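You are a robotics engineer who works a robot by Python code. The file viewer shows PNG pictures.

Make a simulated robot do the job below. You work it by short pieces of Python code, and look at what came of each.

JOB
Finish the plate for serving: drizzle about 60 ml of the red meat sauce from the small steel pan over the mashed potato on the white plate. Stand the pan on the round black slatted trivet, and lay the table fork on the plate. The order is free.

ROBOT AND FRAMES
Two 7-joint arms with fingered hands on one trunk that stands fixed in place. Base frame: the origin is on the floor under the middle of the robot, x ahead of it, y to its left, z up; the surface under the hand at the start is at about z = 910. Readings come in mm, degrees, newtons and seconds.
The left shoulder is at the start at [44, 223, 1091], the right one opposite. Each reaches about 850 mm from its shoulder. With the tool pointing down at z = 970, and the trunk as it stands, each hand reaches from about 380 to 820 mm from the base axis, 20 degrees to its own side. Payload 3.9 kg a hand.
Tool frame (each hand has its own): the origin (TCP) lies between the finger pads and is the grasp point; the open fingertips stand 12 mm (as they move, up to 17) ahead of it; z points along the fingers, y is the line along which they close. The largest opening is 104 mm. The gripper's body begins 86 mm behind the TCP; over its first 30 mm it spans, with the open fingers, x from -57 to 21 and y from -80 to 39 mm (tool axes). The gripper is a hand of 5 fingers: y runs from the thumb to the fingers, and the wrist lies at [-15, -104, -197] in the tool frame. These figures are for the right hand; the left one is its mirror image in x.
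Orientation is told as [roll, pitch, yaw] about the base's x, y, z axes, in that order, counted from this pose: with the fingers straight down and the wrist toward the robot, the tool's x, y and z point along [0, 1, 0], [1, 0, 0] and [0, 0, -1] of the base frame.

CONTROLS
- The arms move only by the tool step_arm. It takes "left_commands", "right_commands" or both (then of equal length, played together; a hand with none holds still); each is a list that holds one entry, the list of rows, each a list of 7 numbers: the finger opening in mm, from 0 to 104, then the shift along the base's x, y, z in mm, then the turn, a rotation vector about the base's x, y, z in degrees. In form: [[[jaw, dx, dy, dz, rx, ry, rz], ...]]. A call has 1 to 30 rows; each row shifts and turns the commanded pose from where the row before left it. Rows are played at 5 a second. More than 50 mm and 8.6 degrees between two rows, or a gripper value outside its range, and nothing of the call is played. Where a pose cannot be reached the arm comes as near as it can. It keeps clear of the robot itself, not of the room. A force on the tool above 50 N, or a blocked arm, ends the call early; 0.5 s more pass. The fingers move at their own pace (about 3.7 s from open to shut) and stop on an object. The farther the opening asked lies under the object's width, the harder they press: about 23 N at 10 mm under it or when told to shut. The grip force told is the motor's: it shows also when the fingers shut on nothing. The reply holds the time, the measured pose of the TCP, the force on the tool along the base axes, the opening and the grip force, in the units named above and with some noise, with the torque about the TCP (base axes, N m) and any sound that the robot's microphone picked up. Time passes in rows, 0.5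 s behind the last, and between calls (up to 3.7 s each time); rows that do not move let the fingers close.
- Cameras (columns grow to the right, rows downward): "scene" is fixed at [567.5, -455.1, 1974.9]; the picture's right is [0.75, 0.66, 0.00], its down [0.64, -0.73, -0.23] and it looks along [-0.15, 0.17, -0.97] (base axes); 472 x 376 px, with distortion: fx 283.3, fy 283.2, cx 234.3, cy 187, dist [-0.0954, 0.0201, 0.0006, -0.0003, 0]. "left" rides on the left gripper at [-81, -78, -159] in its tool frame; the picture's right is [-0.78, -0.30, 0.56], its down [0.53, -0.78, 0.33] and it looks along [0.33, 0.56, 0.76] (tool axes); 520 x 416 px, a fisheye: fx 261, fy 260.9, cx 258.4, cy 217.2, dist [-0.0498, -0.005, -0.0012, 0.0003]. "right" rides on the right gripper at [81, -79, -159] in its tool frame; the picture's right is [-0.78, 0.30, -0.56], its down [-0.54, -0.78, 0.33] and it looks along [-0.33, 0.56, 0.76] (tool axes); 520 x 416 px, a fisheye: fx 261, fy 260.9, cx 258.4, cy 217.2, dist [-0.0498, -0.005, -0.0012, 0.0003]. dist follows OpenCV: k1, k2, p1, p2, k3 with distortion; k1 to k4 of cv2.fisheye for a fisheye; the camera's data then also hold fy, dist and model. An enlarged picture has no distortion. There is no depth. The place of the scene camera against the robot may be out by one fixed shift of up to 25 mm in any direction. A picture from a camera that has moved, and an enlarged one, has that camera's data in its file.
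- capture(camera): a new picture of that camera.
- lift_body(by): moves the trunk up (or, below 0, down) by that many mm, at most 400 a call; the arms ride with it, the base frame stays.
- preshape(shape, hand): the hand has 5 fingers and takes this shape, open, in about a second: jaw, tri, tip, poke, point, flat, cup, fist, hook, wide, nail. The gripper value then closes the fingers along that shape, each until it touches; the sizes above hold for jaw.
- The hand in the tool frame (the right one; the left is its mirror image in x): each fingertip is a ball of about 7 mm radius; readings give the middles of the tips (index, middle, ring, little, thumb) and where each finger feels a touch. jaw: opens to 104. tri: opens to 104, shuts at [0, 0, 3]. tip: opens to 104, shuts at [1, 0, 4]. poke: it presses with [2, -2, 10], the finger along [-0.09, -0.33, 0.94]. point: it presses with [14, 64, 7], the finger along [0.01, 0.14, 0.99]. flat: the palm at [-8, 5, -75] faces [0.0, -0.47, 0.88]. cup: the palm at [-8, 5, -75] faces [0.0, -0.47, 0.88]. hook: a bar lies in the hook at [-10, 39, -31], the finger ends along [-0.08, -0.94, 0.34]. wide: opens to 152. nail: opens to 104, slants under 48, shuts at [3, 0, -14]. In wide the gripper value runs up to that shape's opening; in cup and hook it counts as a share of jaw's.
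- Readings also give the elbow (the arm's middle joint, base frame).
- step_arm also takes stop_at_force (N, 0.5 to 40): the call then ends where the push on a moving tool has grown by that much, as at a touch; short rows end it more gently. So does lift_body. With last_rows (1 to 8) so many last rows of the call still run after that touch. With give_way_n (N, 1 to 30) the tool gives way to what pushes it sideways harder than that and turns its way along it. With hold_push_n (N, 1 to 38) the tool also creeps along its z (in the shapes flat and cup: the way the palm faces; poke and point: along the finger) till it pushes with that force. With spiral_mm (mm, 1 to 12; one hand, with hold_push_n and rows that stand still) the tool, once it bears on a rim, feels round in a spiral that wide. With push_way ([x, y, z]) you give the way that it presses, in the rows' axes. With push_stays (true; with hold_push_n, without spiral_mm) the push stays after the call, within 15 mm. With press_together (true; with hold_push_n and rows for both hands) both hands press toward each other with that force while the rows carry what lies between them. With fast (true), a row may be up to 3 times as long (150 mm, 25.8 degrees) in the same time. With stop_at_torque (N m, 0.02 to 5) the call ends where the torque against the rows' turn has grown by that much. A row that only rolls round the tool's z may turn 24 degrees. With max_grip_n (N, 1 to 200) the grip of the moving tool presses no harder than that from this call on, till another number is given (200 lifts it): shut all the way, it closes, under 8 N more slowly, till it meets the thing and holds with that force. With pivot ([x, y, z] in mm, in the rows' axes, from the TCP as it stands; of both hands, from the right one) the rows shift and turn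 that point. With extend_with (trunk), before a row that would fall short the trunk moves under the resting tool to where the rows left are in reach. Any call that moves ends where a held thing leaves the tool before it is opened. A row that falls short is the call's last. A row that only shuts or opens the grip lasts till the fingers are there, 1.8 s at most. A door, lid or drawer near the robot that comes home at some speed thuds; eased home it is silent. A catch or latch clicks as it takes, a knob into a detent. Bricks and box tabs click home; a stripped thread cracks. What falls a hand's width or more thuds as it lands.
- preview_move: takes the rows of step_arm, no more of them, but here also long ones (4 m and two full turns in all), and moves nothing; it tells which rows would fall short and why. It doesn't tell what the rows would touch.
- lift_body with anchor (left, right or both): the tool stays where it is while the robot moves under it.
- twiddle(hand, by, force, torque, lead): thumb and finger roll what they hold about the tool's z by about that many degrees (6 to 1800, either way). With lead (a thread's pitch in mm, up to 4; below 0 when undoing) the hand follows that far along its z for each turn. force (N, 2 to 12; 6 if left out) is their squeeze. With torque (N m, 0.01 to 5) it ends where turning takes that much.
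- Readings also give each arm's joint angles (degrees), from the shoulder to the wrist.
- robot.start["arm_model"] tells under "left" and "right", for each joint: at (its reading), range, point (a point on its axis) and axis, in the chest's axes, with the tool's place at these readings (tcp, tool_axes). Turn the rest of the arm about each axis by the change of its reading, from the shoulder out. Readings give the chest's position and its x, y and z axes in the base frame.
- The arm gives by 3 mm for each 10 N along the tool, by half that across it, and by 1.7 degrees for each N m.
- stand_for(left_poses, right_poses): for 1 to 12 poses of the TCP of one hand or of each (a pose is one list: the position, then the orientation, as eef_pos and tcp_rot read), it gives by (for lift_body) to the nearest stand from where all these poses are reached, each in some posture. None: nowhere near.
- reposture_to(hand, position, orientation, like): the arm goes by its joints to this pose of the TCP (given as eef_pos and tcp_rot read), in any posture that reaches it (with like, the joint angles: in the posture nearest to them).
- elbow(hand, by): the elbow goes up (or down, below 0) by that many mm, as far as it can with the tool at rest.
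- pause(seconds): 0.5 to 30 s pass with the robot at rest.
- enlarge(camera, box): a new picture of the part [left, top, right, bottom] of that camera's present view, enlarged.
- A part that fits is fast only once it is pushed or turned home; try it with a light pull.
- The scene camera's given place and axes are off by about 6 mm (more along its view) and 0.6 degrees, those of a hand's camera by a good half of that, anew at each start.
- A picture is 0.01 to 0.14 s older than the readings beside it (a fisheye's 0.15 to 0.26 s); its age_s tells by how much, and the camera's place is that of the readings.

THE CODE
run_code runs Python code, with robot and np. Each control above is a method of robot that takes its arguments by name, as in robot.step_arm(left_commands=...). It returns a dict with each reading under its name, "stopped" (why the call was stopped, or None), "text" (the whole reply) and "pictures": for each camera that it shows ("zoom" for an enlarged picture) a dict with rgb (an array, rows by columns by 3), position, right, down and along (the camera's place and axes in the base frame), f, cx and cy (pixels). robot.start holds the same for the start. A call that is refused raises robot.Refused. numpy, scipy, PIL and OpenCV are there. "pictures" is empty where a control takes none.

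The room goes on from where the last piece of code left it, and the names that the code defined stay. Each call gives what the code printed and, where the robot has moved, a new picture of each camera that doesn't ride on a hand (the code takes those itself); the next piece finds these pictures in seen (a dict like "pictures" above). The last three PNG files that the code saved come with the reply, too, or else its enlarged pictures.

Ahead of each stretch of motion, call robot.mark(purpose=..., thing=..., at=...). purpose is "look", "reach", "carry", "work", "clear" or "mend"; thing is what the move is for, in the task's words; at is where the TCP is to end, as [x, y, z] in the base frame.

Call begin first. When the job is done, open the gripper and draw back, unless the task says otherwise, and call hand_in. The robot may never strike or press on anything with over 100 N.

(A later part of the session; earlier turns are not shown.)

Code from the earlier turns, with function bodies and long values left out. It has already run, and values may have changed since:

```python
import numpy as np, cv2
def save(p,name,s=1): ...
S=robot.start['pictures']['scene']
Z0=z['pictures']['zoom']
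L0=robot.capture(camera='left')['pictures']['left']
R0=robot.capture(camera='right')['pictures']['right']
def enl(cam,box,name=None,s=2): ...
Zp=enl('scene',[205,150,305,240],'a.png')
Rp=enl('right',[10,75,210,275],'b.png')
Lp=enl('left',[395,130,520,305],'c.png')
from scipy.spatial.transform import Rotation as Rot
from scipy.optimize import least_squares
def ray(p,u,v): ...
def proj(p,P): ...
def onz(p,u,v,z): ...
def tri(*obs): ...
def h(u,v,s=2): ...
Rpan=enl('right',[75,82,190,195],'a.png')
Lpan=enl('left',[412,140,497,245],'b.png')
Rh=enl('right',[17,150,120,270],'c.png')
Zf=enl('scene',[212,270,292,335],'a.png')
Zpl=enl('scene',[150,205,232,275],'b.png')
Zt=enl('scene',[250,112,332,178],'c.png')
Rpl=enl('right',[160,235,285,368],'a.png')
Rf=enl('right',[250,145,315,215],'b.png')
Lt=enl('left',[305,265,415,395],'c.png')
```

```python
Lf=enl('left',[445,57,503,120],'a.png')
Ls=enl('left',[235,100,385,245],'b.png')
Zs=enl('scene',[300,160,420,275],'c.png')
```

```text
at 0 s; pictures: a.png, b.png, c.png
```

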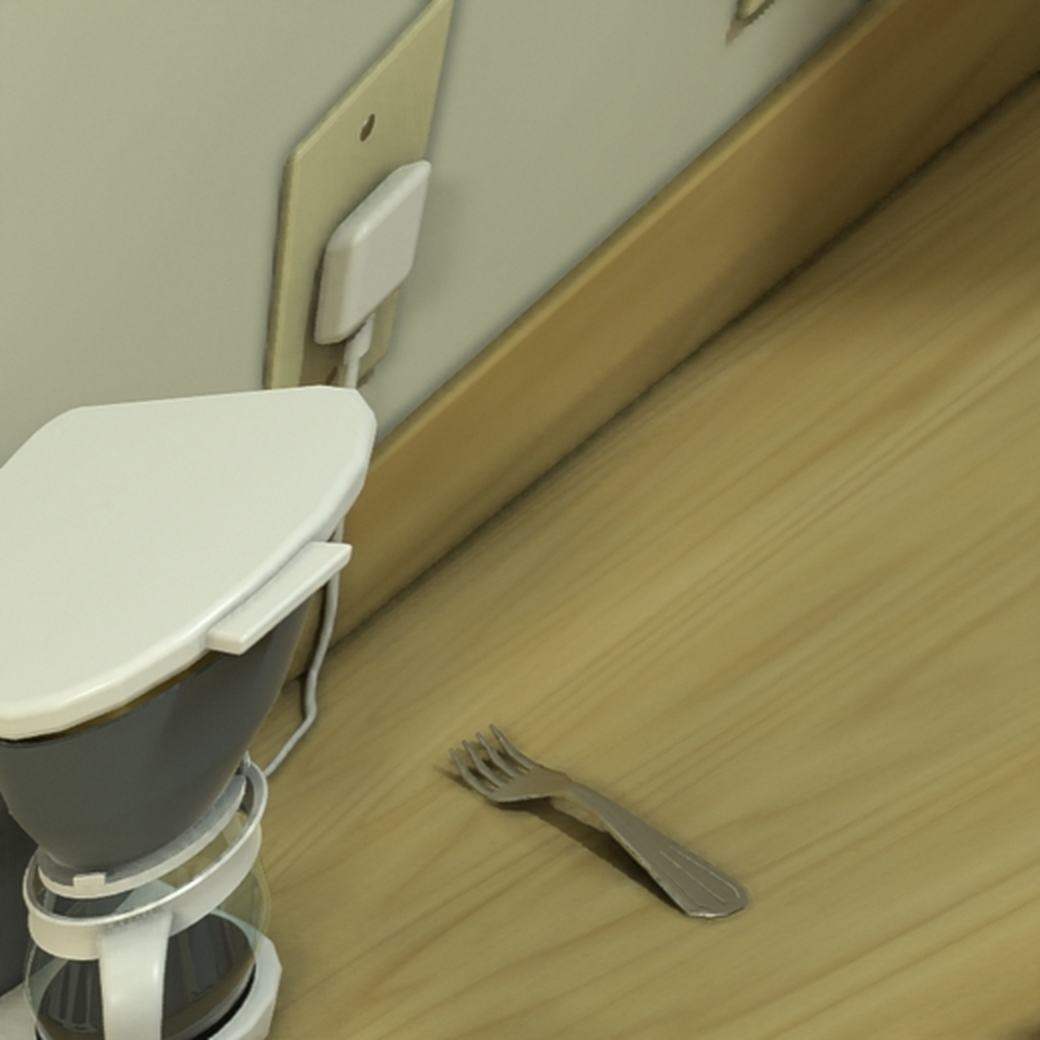

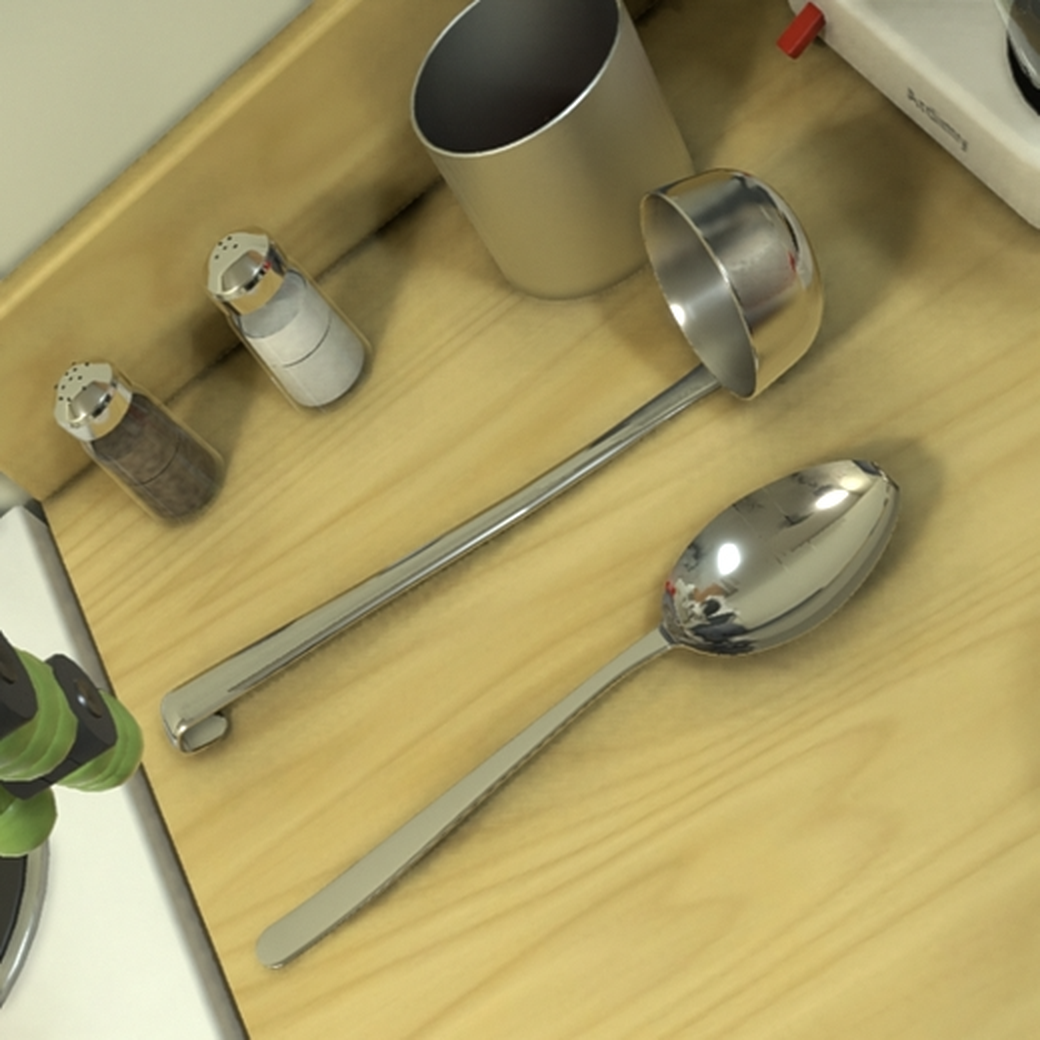

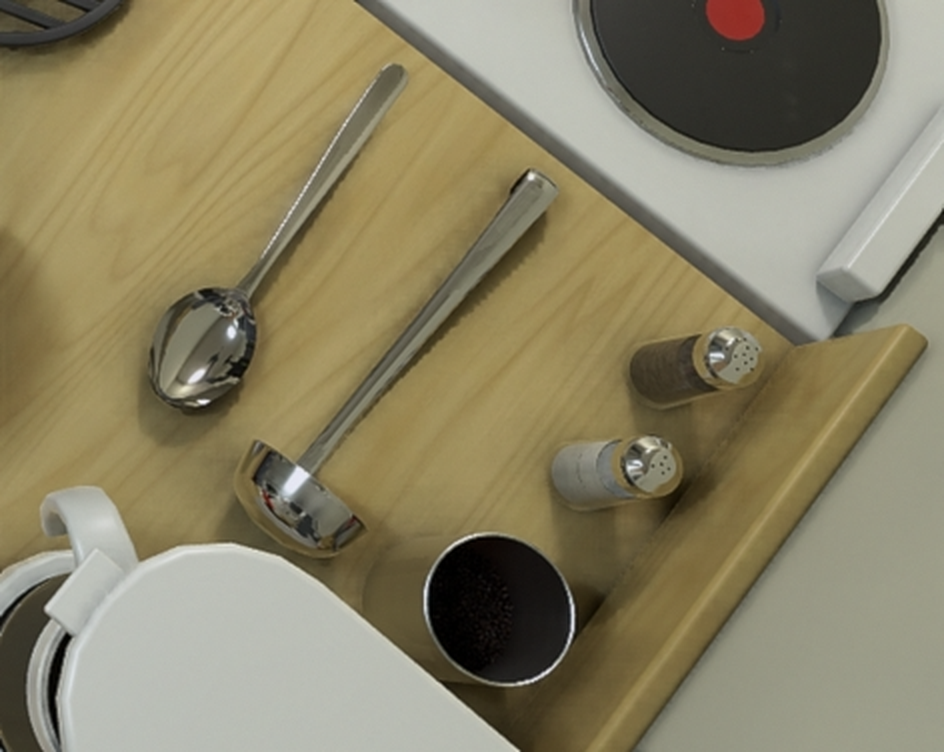

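```python
camof={}
for p in (S,Z0,Zp,Zf,Zpl,Zt,Zs): p['cam']='S'
for p in (L0,Lp,Lpan,Lt,Lf,Ls): p['cam']='L'
for p in (R0,Rp,Rpan,Rh,Rpl,Rf): p['cam']='R'
LM={
'tineL':[(Zf,661,638),(Rf,749,96),(Lf,451,751)],
'tineR':[(Zf,611,678),(Rf,825,179),(Lf,493,726)],
'groove':[(Zf,357,257),(Rf,428,638),(Lf,661,851)],
'fend':[(Zf,267,118),(Lf,730,915)],
'fneck':[(Zf,484,439),(Rf,617,384),(Lf,563,786)],
'froot':[(Zf,552,533),(Rf,661,290)],
'hole':[(Zp,161,113),(Rh,222,808)],
'corner':[(Zt,415,22),(Lt,262,761)],
'spoon':[(Zs,400,66),(Ls,265,962),(Rp,341,384)],
'spoonneck':[(Zs,243,291),(Ls,664,637),(Rp,580,541)],
'mash':[(Zpl,621,522),(Rpl,722,176)],
'junc':[(Zp,391,336),(Rpan,365,822),(Lpan,765,843)],
'splash':[(Zs,906,324),(Rp,567,224),(L0,437,282)],
}
CIRC={
'rim':[(Rpan,[(600,278),(700,312),(800,370),(900,456),(960,550),(975,640),(945,730),(880,786),(800,817),(700,825),(600,809),(500,773),(400,716),(320,644)]),
       (Lpan,[(500,269),(400,275),(300,297),(200,335),(100,411),(600,279),(700,310),(800,374),(860,452),(876,520),(850,612),(780,695),(700,747),(600,782),(500,799),(400,801)]),
       (Zp,[(389,480),(402,415),(450,349),(520,313),(749,490),(730,566),(680,627),(610,660),(540,660),(470,630),(410,560)])],
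'sauce':[(Rpan,[(400,440),(500,420),(600,428),(700,461),(800,522),(870,598),(905,680),(330,492),(296,550)]),
       (Lpan,[(400,378),(300,388),(200,425),(110,492),(63,590),(500,386),(600,417),(680,467),(735,537),(750,600),(730,675),(85,665),(150,727)]),
       (Zp,[(600,348),(660,383),(700,432),(717,500),(705,565)])],
'bottom':[(Rpan,[(450,891),(520,922),(600,940),(680,941),(760,924),(830,888),(310,745)]),
       (Lpan,[(150,790),(220,829),(300,850),(380,857),(460,851),(540,832)])],
'plate':[(Rpl,[(560,41),(450,64),(340,130),(250,245),(200,370),(186,490),(200,610),(260,755),(360,860),(470,909),(560,918),(680,893),(790,817),(680,65),(790,136),(870,230)]),
       (Zpl,[(194,380),(212,290),(260,200),(215,480),(280,580),(370,637),(460,653),(560,635),(660,572),(730,470),(752,360),(735,260)])],
'trivet':[(Lt,[(350,52),(250,73),(170,140),(128,235),(120,320),(150,440),(220,545),(320,615),(470,648),(570,626),(660,545),(699,410),(670,270),(580,150),(470,79)]),
       (Zt,[(460,139),(370,152),(280,203),(222,290),(207,380),(235,490),(310,575),(400,614),(470,621),(570,603),(660,536),(712,440),(718,370),(690,275),(620,192),(540,152)])],
}
def adj(p,cp):
    q=dict(p); t,r=cp[p['cam']]; M=Rot.from_rotvec(np.radians(r)).as_matrix()
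    q['position']=p['position']+t
    for k in('right','down','along'): q[k]=M@p[k]
    return q
names=list(LM); cn=list(CIRC)
X0=[tri(*[(p,*h(u,v)) for p,u,v in LM[n]]) for n in names]
for n,x in zip(names,X0): print(n,x)
C0={'rim':[510,-180,990,75],'sauce':[510,-180,950,70],'bottom':[510,-180,915,68],'plate':[420,-450,930,95],'trivet':[410,60,925,90]}
def unpack(x):
    cp={c:(x[6*i:6*i+3],x[6*i+3:6*i+6]) for i,c in enumerate('SLR')}
    P=x[18:18+3*len(names)].reshape(-1,3); C=x[18+3*len(names):].reshape(-1,4)
    return cp,P,C
def res(x):
    cp,P,C=unpack(x); r=[]
    r+=list(cp['S'][0]/13)+list(cp['S'][1]/0.4)
    for c in 'LR': r+=list(cp[c][0]/2.2)+list(cp[c][1]/0.22)
    for n,X in zip(names,P):
        for p,u,v in LM[n]:
            o,d=ray(adj(p,cp),*h(u,v)); r+=list(np.cross(X-o,d)/(0.6 if n not in('splash','junc','spoon','spoonneck','fend','fneck') else 1.2))
    for n,c in zip(cn,C):
        for p,pts in CIRC[n]:
            q=adj(p,cp)
            for u,v in pts:
                X=onz(q,*h(u,v),c[2]); r.append((np.hypot(*(X[:2]-c[:2]))-c[3])/1.0)
    r.append((P[names.index('corner')][2]-910)/5)
    return np.array(r)
x0=np.concatenate([np.zeros(18)]+[x[0] for x in X0]+[np.array(C0[n],float) for n in cn])
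sol=least_squares(res,x0); cp,P,C=unpack(sol.x)
np.set_printoptions(precision=2)
print(sol.cost,cp)
for n,X in zip(names,P): print(n,X)
for n,X in zip(cn,C): print(n,X)
```

```text
tineL (array([ 817.8, -566.4,  926.4]), [6.7, 6.4, 8.2])
tineR (array([ 813.3, -585. ,  927.1]), [6.4, 6.7, 8.3])
groove (array([ 673.7, -544.2,  927.3]), [6.4, 6.3, 7.2])
fend (array([ 625.5, -529.9,  930.6]), [4.6, 4.6])
fneck (array([ 739.8, -558.5,  930. ]), [5.6, 7.6, 7.9])
froot (array([ 781.9, -566. ,  906.1]), [1.9, 1.9])
hole (array([ 315.2, -260.1,  995.8]), [4.6, 4.6])
corner (array([ 371. ,   55.1, 1012. ]), [5.7, 5.7])
spoon (array([703.8,  88.6, 904.4]), [7.8, 8.1, 2.6])
spoonneck (array([ 712.6, -100.9,  927.7]), [9.1, 7.3, 4.2])
mash (array([ 488.3, -530.9,  929.8]), [2.4, 2.4])
junc (array([ 448.7, -270.7,  989.7]), [7.5, 4.5, 3.7])
splash (array([ 989.3,  100.8, 1006.4]), [6.7, 5.8, 8.4])
2288.1359895271785 {'S': (array([ -80.14,   94.25, -227.8 ]), array([-1.79, -0.57,  0.35])), 'L': (array([-11.04, -47.76, -16.33]), array([0.24, 1.32, 0.17])), 'R': (array([13.33, 45.06, 21.02]), array([ 0.23, -1.08, -0.01]))}
tineL [ 659.05 -450.88 1073.79]
tineR [ 656.43 -463.02 1074.  ]
groove [ 566.38 -437.23 1073.84]
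fend [ 535.02 -428.93 1072.48]
fneck [ 608.96 -446.2  1075.76]
froot [ 632.09 -451.06 1067.97]
hole [ 334.29 -258.26 1126.93]
corner [331.42  42.35 919.5 ]
spoon [ 578.4   -36.84 1070.3 ]
spoonneck [ 586.73 -153.26 1080.7 ]
mash [ 444.61 -429.22 1079.27]
junc [ 420.6  -261.43 1113.7 ]
splash [ 754.35  -29.19 1135.68]
rim [ 482.8  -261.67 1116.96   48.12]
sauce [ 478.42 -248.64 1142.18   33.1 ]
bottom [ 482.71 -262.16 1065.9    43.84]
plate [ 398.41 -426.6  1080.22   60.48]
trivet [ 423.73  -90.71 1078.77   57.36]
at 0 s; pictures: none, as the robot has not moved
```

```python
th=np.linspace(0,2*np.pi,721)
def circ_res(q,pts,c):
    out=[]
    for u,v in pts:
        o,d=ray(q,*h(u,v)); X=o+d*(c[2]-o[2])/d[2]
        e=X[:2]-c[:2]; n=np.linalg.norm(e); e/=n
        Y=np.array([*(c[:2]+e*c[3]),c[2]]); t=np.array([-e[1],e[0],0])
        m=np.cross(Y-o,t); m/=np.linalg.norm(m)
        out.append(m@d*1000)
    return out
def res(x,pr=False):
    cp,P,C=unpack(x); r=[]
    r+=list(cp['S'][0]/13)+list(cp['S'][1]/0.4)
    for c in 'LR': r+=list(cp[c][0]/2.2)+list(cp[c][1]/0.22)
    for n,X in zip(names,P):
        for p,u,v in LM[n]:
            o,d=ray(adj(p,cp),*h(u,v)); e=np.cross(X-o,d)/np.linalg.norm(X-o)*1000
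            r+=list(e/(0.7 if n not in('splash','junc','spoon','spoonneck','fend','fneck') else 2.5))
            if pr: print(n,p['cam'],round(np.linalg.norm(e),1))
    for n,c in zip(cn,C):
        for p,pts in CIRC[n]:
            e=circ_res(adj(p,cp),pts,c); r+=list(np.array(e)/(1 if n=='rim' else 2))
            if pr: print(n,p['cam'],np.array(e).round(1))
    r.append((P[names.index('corner')][2]-910)/5)
    return np.array(r)
C0={'rim':[535,-260,990,75],'sauce':[535,-260,950,70],'bottom':[535,-260,915,68],'plate':[420,-520,930,95],'trivet':[450,0,925,90]}
x0=np.concatenate([np.zeros(18)]+[x[0] for x in X0]+[np.array(C0[n],float) for n in cn])
sol=least_squares(res,x0,loss='soft_l1'); cp,P,C=unpack(sol.x)
print(sol.cost,cp); res(sol.x,True)
for n,X in zip(names,P): print(n,X)
for n,X in zip(cn,C): print(n,X)
```

```text
28.975800667967906 {'S': (array([ -2.11,  -7.82, -11.83]), array([0.01, 0.12, 0.29])), 'L': (array([ 1.53,  1.09, -4.01]), array([0.14, 0.02, 0.16])), 'R': (array([-1.43, -0.84,  6.97]), array([-0.08, -0.13, -0.2 ]))}
tineL S 0.1
tineL R 0.4
tineL L 0.5
tineR S 0.2
tineR R 0.2
tineR L 0.3
groove S 0.2
groove R 0.5
groove L 0.7
fend S 0.7
fend L 0.4
fneck S 1.6
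fneck R 1.8
fneck L 3.6
froot S 0.1
froot R 0.1
hole S 0.2
hole R 0.1
corner S 0.2
corner L 0.1
spoon S 1.4
spoon L 1.0
spoon R 0.6
spoonneck S 1.3
spoonneck L 0.5
spoonneck R 1.1
mash S 0.1
mash R 0.0
junc S 1.9
junc R 2.1
junc L 2.3
splash S 1.1
splash R 1.4
splash L 1.7
rim R [ 0.7 -0.  -1.7 -0.2  1.2  0.1 -0.2 -1.   0.2  0.8  0.2 -0.4 -0.1 -0.4]
rim L [ 0.7 -0.2 -1.2 -0.  -0.3  1.2  0.7 -0.3 -0.2 -0.1 -0.8 -0.3  0.6  0.2
  0.1  0.4]
rim S [ 0.2  0.1 -0.  -0.1  0.3 -0.2 -0.1  0.5  0.3 -0.2 -0.6]
sauce R [ 0.9 -0.1 -0.5 -1.2 -0.9 -0.3  0.3 -0.1  0.7]
sauce L [ -0.    1.3   0.4   1.    2.1  -0.4  -0.8  -0.8  -0.2   0.5   0.8  -2.9
 -10.4]
sauce S [0.8 0.  0.6 0.5 0.6]
bottom R [ 0.8  0.8  0.1 -1.  -1.2  1.2 -0.2]
bottom L [-0.3  0.7 -0.1 -0.5 -0.5  0.3]
plate R [ 1.3  0.3  0.5 -0.9 -0.4 -0.5 -0.3  0.8  1.1  0.1 -0.3  0.6 -0.3 -0.5
 -1.6  1.1]
plate S [ 0.1 -1.1 -1.1 -0.6 -0.1  0.3  0.1 -0.1 -0.2 -0.1 -0.   0.3]
trivet L [ 1.3  2.3 -0.  -1.9 -0.5  1.2  2.6  0.2 -1.3 -0.2 -0.4  0.1  1.1 -1.
 -1.3]
trivet S [-0.2 -0.3 -0.1 -0.6 -0.4  1.1  1.8  0.7 -0.3 -0.5 -1.9 -1.2 -0.8 -0.2
  0.6  0.2]
tineL [ 816.3  -567.76  927.49]
tineR [ 812.03 -586.29  928.06]
groove [ 674.53 -547.19  925.29]
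fend [ 626.45 -535.18  918.58]
fneck [ 740.24 -561.39  928.57]
froot [ 773.83 -568.09  919.39]
hole [ 317.61 -273.33 1023.66]
corner [351.26  96.18 910.42]
spoon [694.01  76.37 918.67]
spoonneck [ 707.96 -105.48  933.91]
mash [ 487.06 -535.91  934.97]
junc [ 449.57 -272.68  985.67]
splash [ 974.91   90.24 1015.77]
rim [ 545.31 -272.75  992.7    74.82]
sauce [ 545.28 -272.89  949.75   68.77]
bottom [ 545.12 -272.68  919.07   70.17]
plate [ 414.24 -530.7   937.61   94.42]
trivet [453.06  -6.29 927.6   89.89]
at 0 s; pictures: none, as the robot has not moved
```

```python
CP=cp
Zr=enl('scene',[60,140,240,345],'a.png')
Rr=enl('right',[255,285,420,416],'b.png')
Zh=enl('scene',[150,165,225,245],'c.png')
B0=np.array([[0,1,0],[1,0,0],[0,0,-1.]]).T
def R_of(rpy): return Rot.from_euler('xyz',rpy,degrees=True).as_matrix()@B0
def rpy_of(R): return Rot.from_matrix(R@B0.T).as_euler('xyz',degrees=True)
for pose in ([720,-557,921,0,0,-102],[720,-557,921,0,0,78],[690,-550,921,0,0,-102],[690,-550,921,0,0,78]):
    try: print(pose,robot.stand_for(right_poses=[pose])['text'])
    except Exception as e: print(e)
```

```text
[720, -557, 921, 0, 0, -102] by: None
[720, -557, 921, 0, 0, 78] by: None
[690, -550, 921, 0, 0, -102] by: None
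[690, -550, 921, 0, 0, 78] by: None
at 0 s; pictures: scene, a.png, b.png, c.png
```

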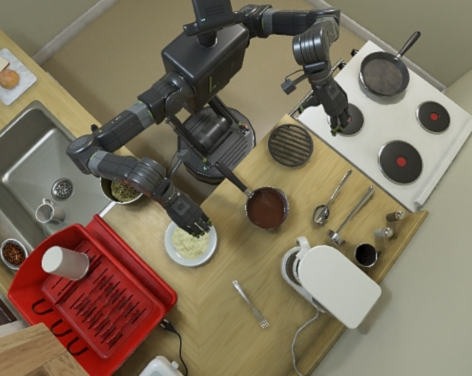

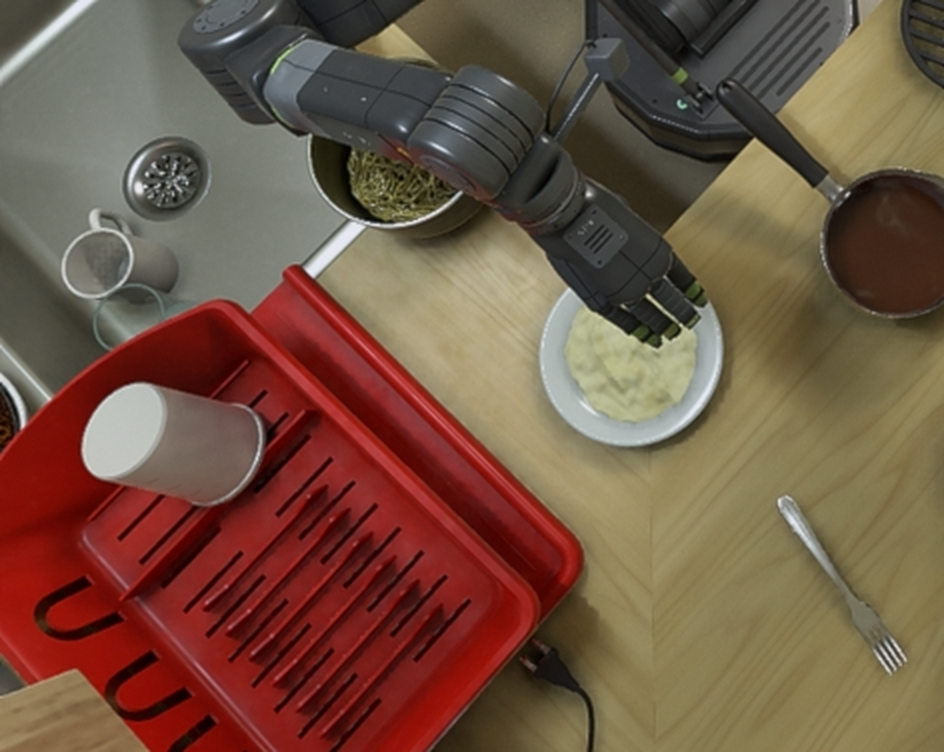

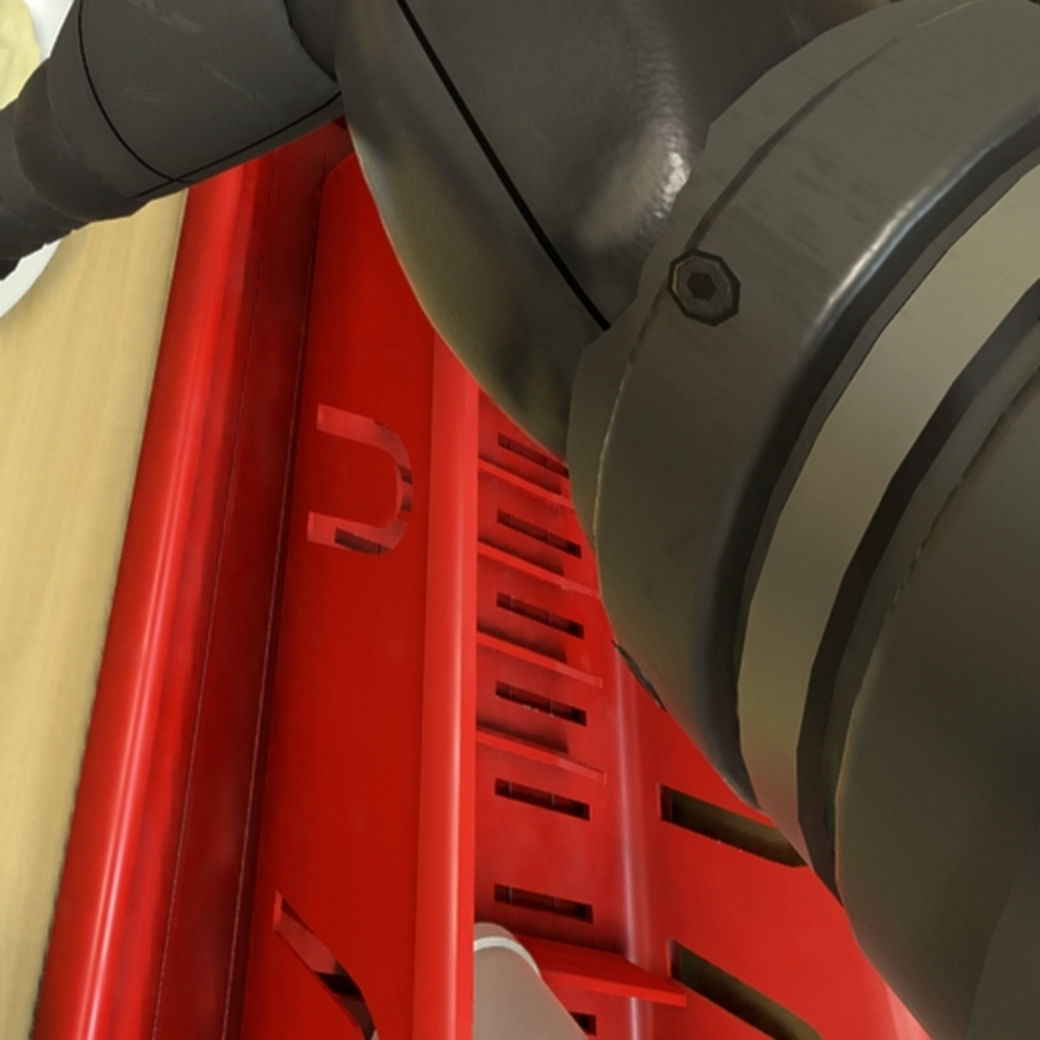

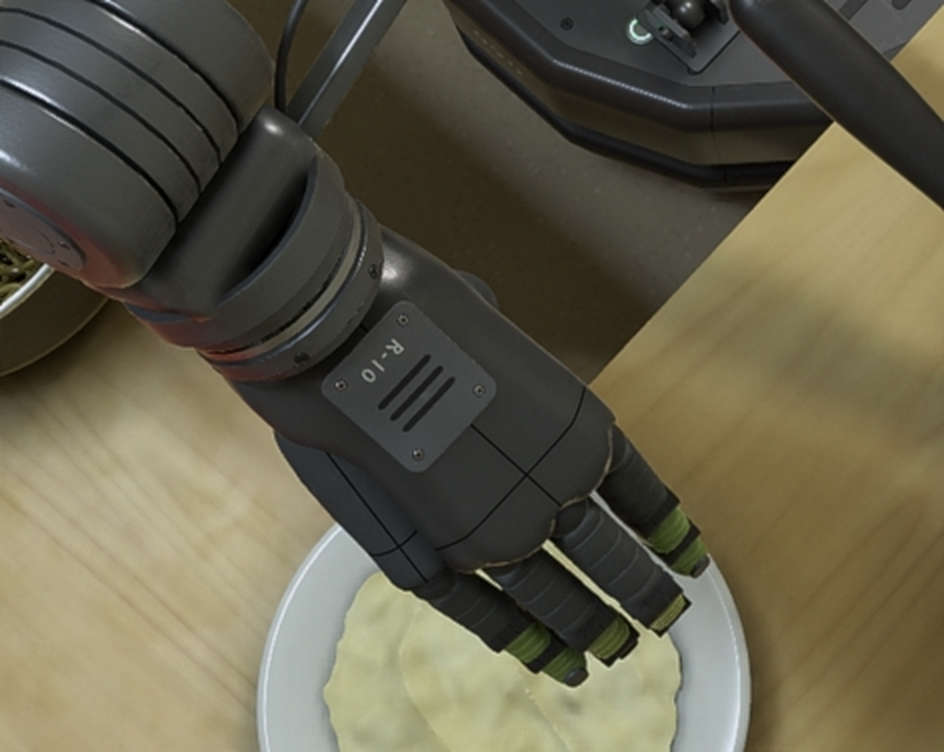

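```python
AM=robot.start['arm_model']
def fk(q,side='right',chest=None,pts=False):
    m=AM[side]; dq=np.radians(np.array(q)-m['at'])
    R=np.eye(3); t=np.zeros(3); J=[]
    for i in range(7):
        a=np.array(m['axis'][i]);a/=np.linalg.norm(a); p=np.array(m['point'][i])
        J.append(R@p+t)
        Ri=Rot.from_rotvec(a*dq[i]).as_matrix()
        t=t+R@(p-Ri@p); R=R@Ri
    cpos,cax=chest if chest else (np.array(robot.start['chest position']),np.array(robot.start['chest axes']).T)
    Pp=cpos+cax@(R@np.array(m['tcp'])+t); Rr_=cax@R@np.array(m['tool_axes']).T
    if pts: return Pp,Rr_,[cpos+cax@j for j in J]
    return Pp,Rr_
print(fk(robot.start['right_joint angles'],pts=True))
fe=P[names.index('fend')]; ft=(P[0]+P[1])/2
fd=(ft-fe);fd[2]=0;print(np.linalg.norm(fd));fd/=np.linalg.norm(fd); fyaw=np.degrees(np.arctan2(fd[1],fd[0]));print(fyaw)
fn=np.array([-fd[1],fd[0],0])
for s in (40,70,90,105):
  for yaw in (fyaw-90,fyaw+90):
    out=[]
    for tilt in (0,10,20,30,40,50):
        R=Rot.from_rotvec(-fn*np.radians(tilt)).as_matrix()@R_of([0,0,yaw])
        p=fe+fd*s; p[2]=924
        out.append((tilt,robot.stand_for(right_poses=[[*p,*rpy_of(R)]])['by']))
    print(s,round(yaw),out)
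for p in (Zr,Zh): p['cam']='S'
Rr['cam']='R'
A=lambda p: adj(p,CP)
for z in (950,1000,1030,1060):
    print(z,'rackrim',onz(A(Zr),*h(240,305),z),onz(A(Zr),*h(535,595),z),'R',onz(A(Rr),*h(432,400),z),onz(A(Rr),*h(415,1000),z))
print('tray',onz(A(Zr),*h(298,265),935),onz(A(Zr),*h(580,542),935))
print('pot',[onz(A(Zr),*h(*uv),1030) for uv in [(308,160),(345,215),(400,228),(460,195)]],onz(A(Zr),*h(440,235),915))
print('cup',[onz(A(Zr),*h(125,432),z) for z in (1050,1100)],onz(A(Zr),*h(225,455),945))
```

```text
(array([ 399.07, -450.4 , 1123.01]), array([[-0.,  1.,  0.],
       [ 1.,  0., -0.],
       [-0.,  0., -1.]]), [array([  43.64, -152.79, 1089.99]), array([  43.65, -222.29, 1089.93]), array([  38.12, -318.13, 1111.06]), array([  41.87, -540.34, 1171.03]), array([ 124.83, -528.87, 1223.42]), array([ 294.62, -464.91, 1320.34]), array([ 327.69, -465.06, 1276.35])])
192.3267134373057
-12.56707206042433
40 -103 [(0, None), (10, None), (20, -100.0), (30, -100.0), (40, -100.0), (50, -100.0)]
40 77 [(0, None), (10, None), (20, None), (30, None), (40, None), (50, -100.0)]
70 -103 [(0, None), (10, None), (20, -200.0), (30, -200.0), (40, -200.0), (50, -200.0)]
70 77 [(0, None), (10, None), (20, None), (30, None), (40, None), (50, -200.0)]
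90 -103 [(0, None), (10, None), (20, None), (30, -200.0), (40, -200.0), (50, -200.0)]
90 77 [(0, None), (10, None), (20, None), (30, None), (40, None), (50, None)]
105 -103 [(0, None), (10, None), (20, None), (30, -200.0), (40, -200.0), (50, -200.0)]
105 77 [(0, None), (10, None), (20, None), (30, None), (40, None), (50, None)]
950 rackrim [  82.84 -763.19  950.  ] [ 506.   -758.12  950.  ] R [ 393.23 -846.25  950.  ] [ 200.8  -851.42  950.  ]
1000 rackrim [ 106.66 -748.37 1000.  ] [ 508.93 -743.55 1000.  ] R [ 382.4  -776.15 1000.  ] [ 218.53 -780.56 1000.  ]
1030 rackrim [ 120.95 -739.47 1030.  ] [ 510.69 -734.81 1030.  ] R [ 375.91 -734.09 1030.  ] [ 229.16 -738.04 1030.  ]
1060 rackrim [ 135.24 -730.58 1060.  ] [ 512.45 -726.07 1060.  ] R [ 369.41 -692.04 1060.  ] [ 239.8  -695.52 1060.  ]
tray [  89.47 -699.27  935.  ] [ 503.73 -698.37  935.  ]
pot [array([  63.29, -601.6 , 1030.  ]), array([ 130.99, -614.63, 1030.  ]), array([ 180.03, -588.01, 1030.  ]), array([ 199.79, -526.95, 1030.  ])] [ 170.44 -579.95  915.  ]
cup [array([ 139.58, -877.66, 1050.  ]), array([ 162.9 , -854.95, 1100.  ])] [ 182.48 -873.22  945.  ]
at 0 s; pictures: scene
```

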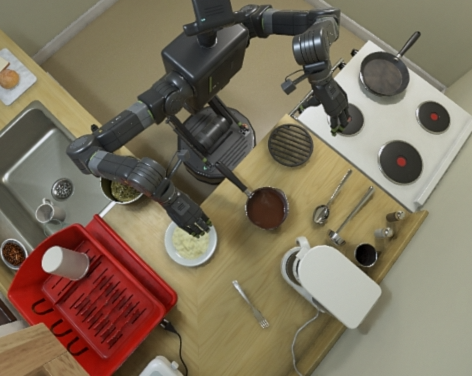

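```python
def ony(p,u,v,y):
    o,d=ray(p,u,v); return o+d*(y-o[1])/d[1]
sil={
'R':(Rh,[(797,339),(740,383),(660,432),(560,486),(460,546),(360,611),(260,678),(180,734),(130,778)],[(890,405),(830,452),(760,520),(690,588),(610,660),(530,730),(450,795),(370,855),(300,886)]),
'S':(Zp,[(408,315),(370,281),(320,228),(270,177),(220,128),(185,98)],[(370,356),(335,322),(280,278),(228,233),(180,187),(142,148)]),
}
Lh=enl('left',[470,215,520,320],'a.png'); Lh['cam']='L'
for k,(p,a,b) in sil.items():
    q=A(p); o=q['position']
    # sight lines as seen along the handle: intersections with the sloping mid plane
    for side in (a,b):
        out=[]
        for uv in side:
            o,d=ray(q,*h(*uv)); n=np.array([0.288,0,1]); t=(n@(np.array([449.6,0,979])-o))/(n@d); out.append((o+t*d)[:2])
        print(k,np.array(out).round(1).tolist())
for uv in [(698,885),(780,942),(900,1038),(832,822),(930,893),(1038,955)]:
    o,d=ray(A(Lpan),*h(*uv)); n=np.array([0.288,0,1]); t=(n@(np.array([449.6,0,979])-o))/(n@d); print('L',(o+t*d))
for uv in [(920,622),(1030,702),(950,597),(1038,654)]:
    o,d=ray(A(Lp),*h(*uv)); n=np.array([0.288,0,1]); t=(n@(np.array([449.6,0,979])-o))/(n@d); print('Lp',(o+t*d))
print('hole top edge',[onz(A(Rh),*h(*uv),1023.7) for uv in [(200,783),(250,835),(170,840),(275,775)]])
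print('hole bottom edge',[onz(A(Rh),*h(243,814),z) for z in (1016,1012,1008,1004)])
print('spout',tri((A(Zp),*h(695,338)),(A(Rpan),*h(278,286)),(A(Lpan),*h(62,690))),onz(A(Zp),*h(695,338),992.7),onz(A(Rpan),*h(278,286),992.7))
print('mash dimple',tri((A(Zpl),*h(548,373)),(A(Rpl),*h(588,325))), tri((A(Zpl),*h(500,362)),(A(Rpl),*h(607,388))),tri((A(Zpl),*h(428,447)),(A(Rpl),*h(730,460))))
```

```text
R [[449.8, -260.0], [430.8, -261.2], [410.0, -260.4], [388.9, -258.5], [369.5, -257.7], [351.9, -257.7], [336.2, -258.0], [324.7, -258.4], [317.0, -259.8]]
R [[446.5, -285.1], [426.2, -285.0], [402.4, -287.0], [381.7, -288.8], [362.0, -289.8], [345.1, -290.3], [330.8, -290.3], [318.6, -289.6], [311.6, -286.7]]
S [[446.7, -260.8], [425.4, -261.6], [395.3, -260.1], [366.0, -259.2], [337.4, -258.9], [318.7, -260.1]]
S [[446.4, -285.3], [426.1, -285.1], [397.1, -287.8], [369.0, -289.2], [342.0, -289.2], [320.0, -288.4]]
L [ 446.54 -259.79  979.88]
L [ 430.92 -259.98  984.38]
L [ 408.52 -258.35  990.83]
L [ 448.08 -285.55  979.44]
L [ 429.51 -283.98  984.79]
L [ 413.61 -284.91  989.37]
Lp [ 371.09 -257.98 1001.61]
Lp [ 315.57 -257.34 1017.6 ]
Lp [ 380.97 -287.99  998.76]
Lp [ 336.86 -286.47 1011.47]
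hole top edge [array([ 319.62, -268.9 , 1023.7 ]), array([ 315.64, -278.58, 1023.7 ]), array([ 311.61, -272.12, 1023.7 ]), array([ 324.09, -274.65, 1023.7 ])]
hole bottom edge [array([ 317.78, -272.95, 1016.  ]), array([ 317.74, -271.46, 1012.  ]), array([ 317.7 , -269.97, 1008.  ]), array([ 317.67, -268.48, 1004.  ])]
spout (array([ 546.05, -189.48,  990.98]), [0.6, 1.7, 2.1]) [ 545.52 -190.27  992.7 ] [ 542.88 -190.23  992.7 ]
mash dimple (array([ 435.42, -516.04,  936.75]), [0.3, 0.3]) (array([ 422.02, -523.5 ,  944.1 ]), [0.7, 0.7]) (array([ 422.17, -560.89,  940.59]), [0.4, 0.4])
at 0 s; pictures: a.png
```

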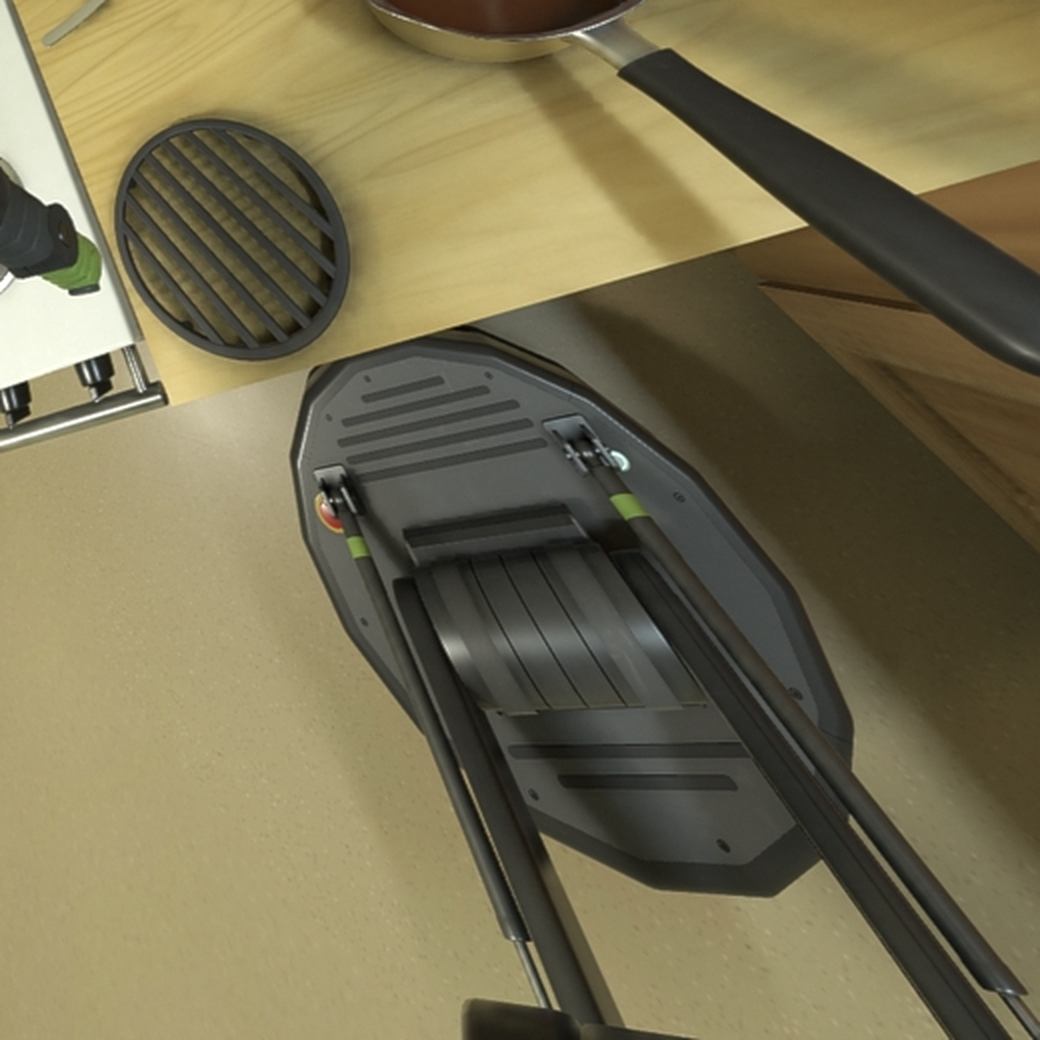

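```python
robot.mark(purpose='reach',thing='small steel pan',at=[400,-235,950])
r=robot.preshape(shape='hook',hand='right'); print(r['text'])
R1=robot.capture(camera='right')['pictures']['right']; R1['cam']='R'; save(R1,'a.png',2)
Zh1=enl('scene',[150,165,235,245],'b.png'); Zh1['cam']='S'
```

```text
time_s: 1.6
left_eef_pos: [503.3, -25.2, 1236.2]
left_tcp_rot: [0.1, 0.1, -0.1]
left_contact_force: [0.1, 0.3, 0.3]
left_ft_torque: [0.04, -0.04, -0.03]
left_gripper_width: 103.6
left_gripper_force: 0.0
left_shape: jaw
left_fingertips: [[-6.4, 57.9, 2.9], [10.6, 59.2, 4.1], [27.3, 60.1, 0.2], [42.5, 57.3, -19.8], [-0.1, -58.4, 1.7]]
left_joint angles: [127.6, 4.9, -67.4, 68.2, 75.6, -107.9, 59.8]
left_elbow: [319.6, 234.0, 1264.8]
right_eef_pos: [400.1, -454.3, 1121.2]
right_tcp_rot: [0.1, 0.1, 0.0]
right_contact_force: [0.0, -0.3, -0.6]
right_ft_torque: [-0.03, 0.04, -0.01]
right_gripper_width: 39.9
right_gripper_force: 0.0
right_shape: hook
right_fingertips: [[7.9, 33.6, -15.6], [-11.0, 39.2, -10.0], [-30.1, 33.8, -13.2], [-48.4, 24.7, -27.7], [50.3, 48.7, -42.2]]
right_joint angles: [21.6, 102.8, 18.5, 104.3, 100.5, -83.2, 18.1]
right_elbow: [42.1, -538.5, 1173.0]
trunk travel left (down, up): [-211.0, 180.0]
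chest position: [4.9, -1.7, 1094.0]
chest axes: [[0.9931, 0.0003, -0.1176], [0.0, 1.0, 0.0022], [0.1176, -0.0022, 0.9931]]
at 2 s; pictures: scene, a.png, b.png
```

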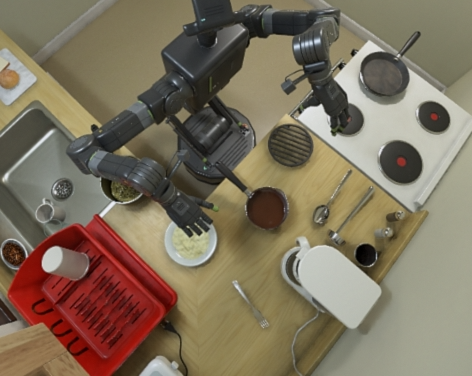

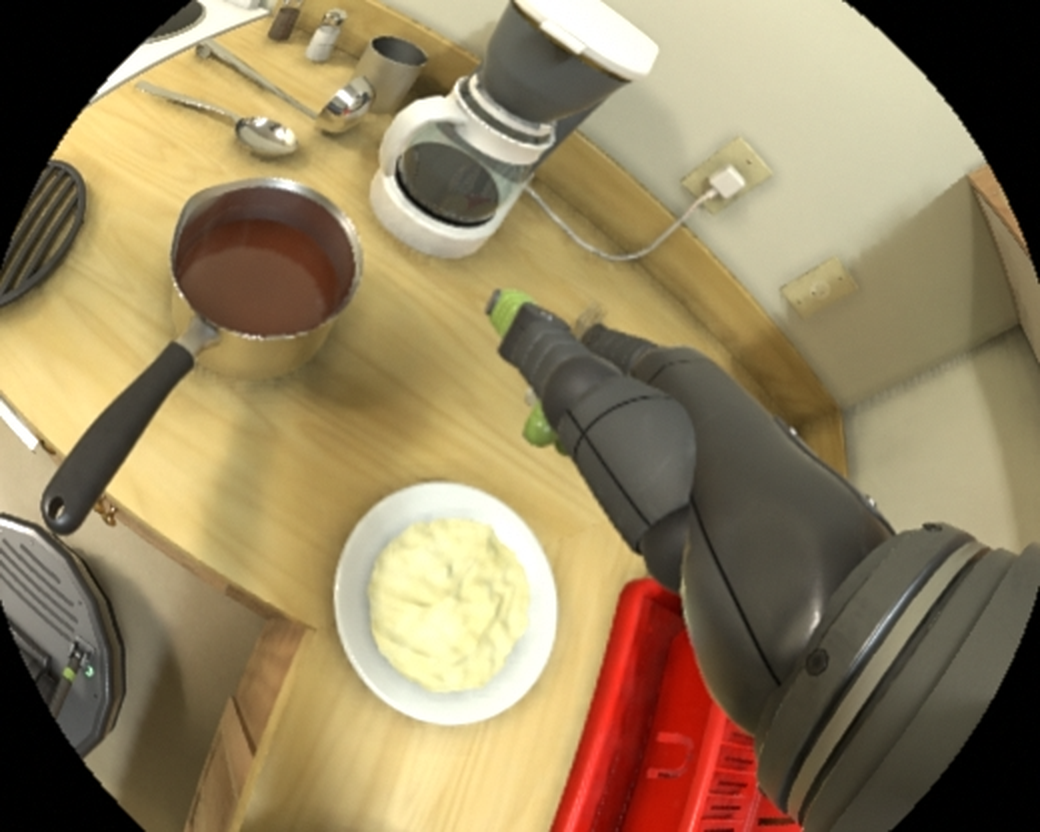

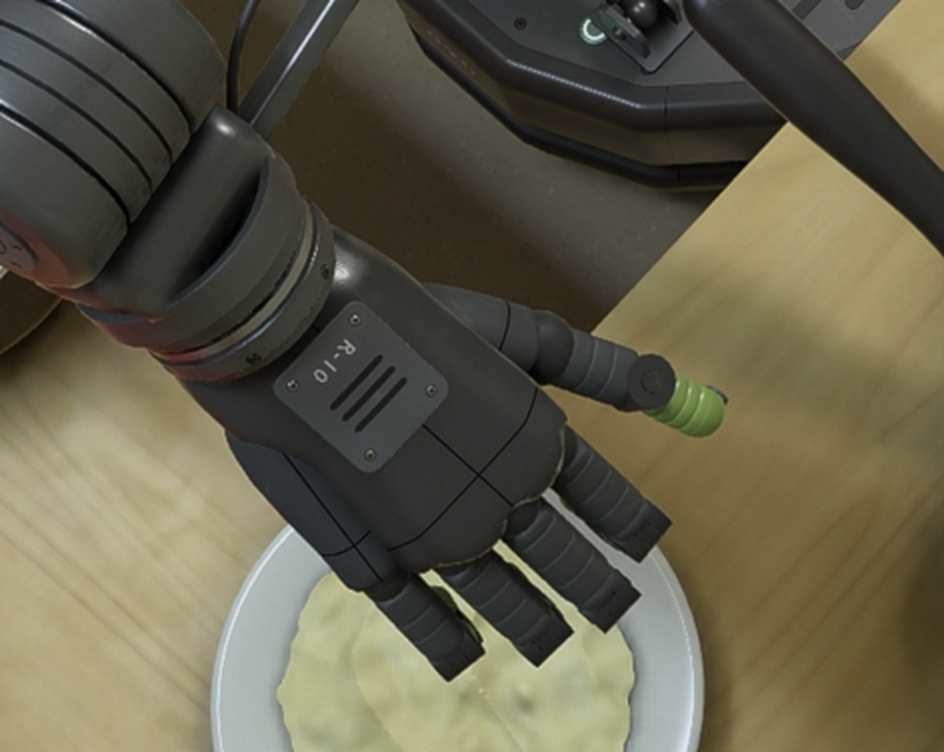

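```python
Rt=enl('right',[235,135,375,305],'a.png'); Rt['cam']='R'
Rpl2=enl('right',[160,235,285,368],'b.png'); Rpl2['cam']='R'
def pose(r,side='right'): return np.array(r[side+'_eef_pos'],float),R_of(r[side+'_tcp_rot'])
p1,Rw1=pose(r)
tips=np.array(r['right_fingertips'])
W=p1+tips@Rw1.T
print('scene adj',proj(A(Zh1),W)*2+.5); print('scene raw',proj(Zh1,W)*2+.5)
print('R raw',proj(Rt,W)*2+.5); print('R adj',proj(A(Rt),W)*2+.5)
p0,Rw0=pose(robot.start); W0=p0+np.array(robot.start['right_fingertips'])@Rw0.T
print('scene adj jaw',proj(A(Zh),W0)*2+.5)
print('Rf',proj(Rf,W0[0])*2+.5,proj(A(Rf),W0[0])*2+.5,'Rpl',proj(Rpl,W0[4])*2+.5,proj(A(Rpl),W0[4])*2+.5)
q=robot.pause(seconds=2); print(q['text'])
```

```text
scene adj [[591.58 502.12]
 [565.39 560.92]
 [509.77 594.26]
 [440.8  615.31]
 [713.36 421.19]]
scene raw [[568.42 518.12]
 [542.85 576.29]
 [487.96 609.59]
 [419.61 631.05]
 [687.83 438.13]]
R raw [[307.08 498.51]
 [390.43 549.79]
 [489.49 638.55]
 [639.07 729.72]
 [206.72 141.46]]
R adj [[271.65 502.89]
 [354.77 552.2 ]
 [451.42 638.22]
 [595.14 726.33]
 [169.15 158.68]]
scene adj jaw [[697.01 562.01]
 [663.13 607.22]
 [627.58 647.56]
 [580.12 675.57]
 [419.76 337.  ]]
Rf [[301.63 879.22]] [[219.54 893.88]] Rpl [[599.99 704.3 ]] [[564.22 682.84]]
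time_s: 3.6
left_eef_pos: [503.3, -25.3, 1236.2]
left_tcp_rot: [0.1, 0.1, -0.1]
left_contact_force: [-0.6, 0.0, -0.4]
left_mean force: [0.16, 0.03, 0.14]
left_ft_torque: [-0.02, 0.01, -0.01]
left_gripper_width: 103.6
left_gripper_force: 0.0
left_shape: jaw
left_fingertips: [[-6.4, 57.9, 2.9], [10.6, 59.2, 4.1], [27.3, 60.1, 0.2], [42.5, 57.3, -19.8], [-0.1, -58.4, 1.7]]
left_joint angles: [127.5, 4.9, -67.4, 68.2, 75.6, -107.9, 59.8]
left_elbow: [319.6, 234.0, 1264.8]
right_eef_pos: [400.1, -454.3, 1121.2]
right_tcp_rot: [0.1, 0.1, 0.0]
right_contact_force: [0.0, -0.2, -0.1]
right_mean force: [0.0, -0.19, -0.14]
right_ft_torque: [0.04, -0.01, -0.01]
right_gripper_width: 40.0
right_gripper_force: 0.1
right_shape: hook
right_fingertips: [[7.9, 33.0, -16.9], [-11.2, 37.4, -10.3], [-29.2, 30.8, -14.8], [-47.5, 21.3, -30.9], [49.7, 47.4, -41.8]]
right_joint angles: [21.6, 102.8, 18.5, 104.3, 100.5, -83.2, 18.1]
right_elbow: [42.1, -538.5, 1173.0]
trunk travel left (down, up): [-211.0, 180.0]
chest position: [4.9, -1.7, 1094.0]
chest axes: [[0.9931, 0.0003, -0.1176], [0.0, 1.0, 0.0022], [0.1176, -0.0022, 0.9931]]
at 4 s; pictures: scene, a.png, b.png
```

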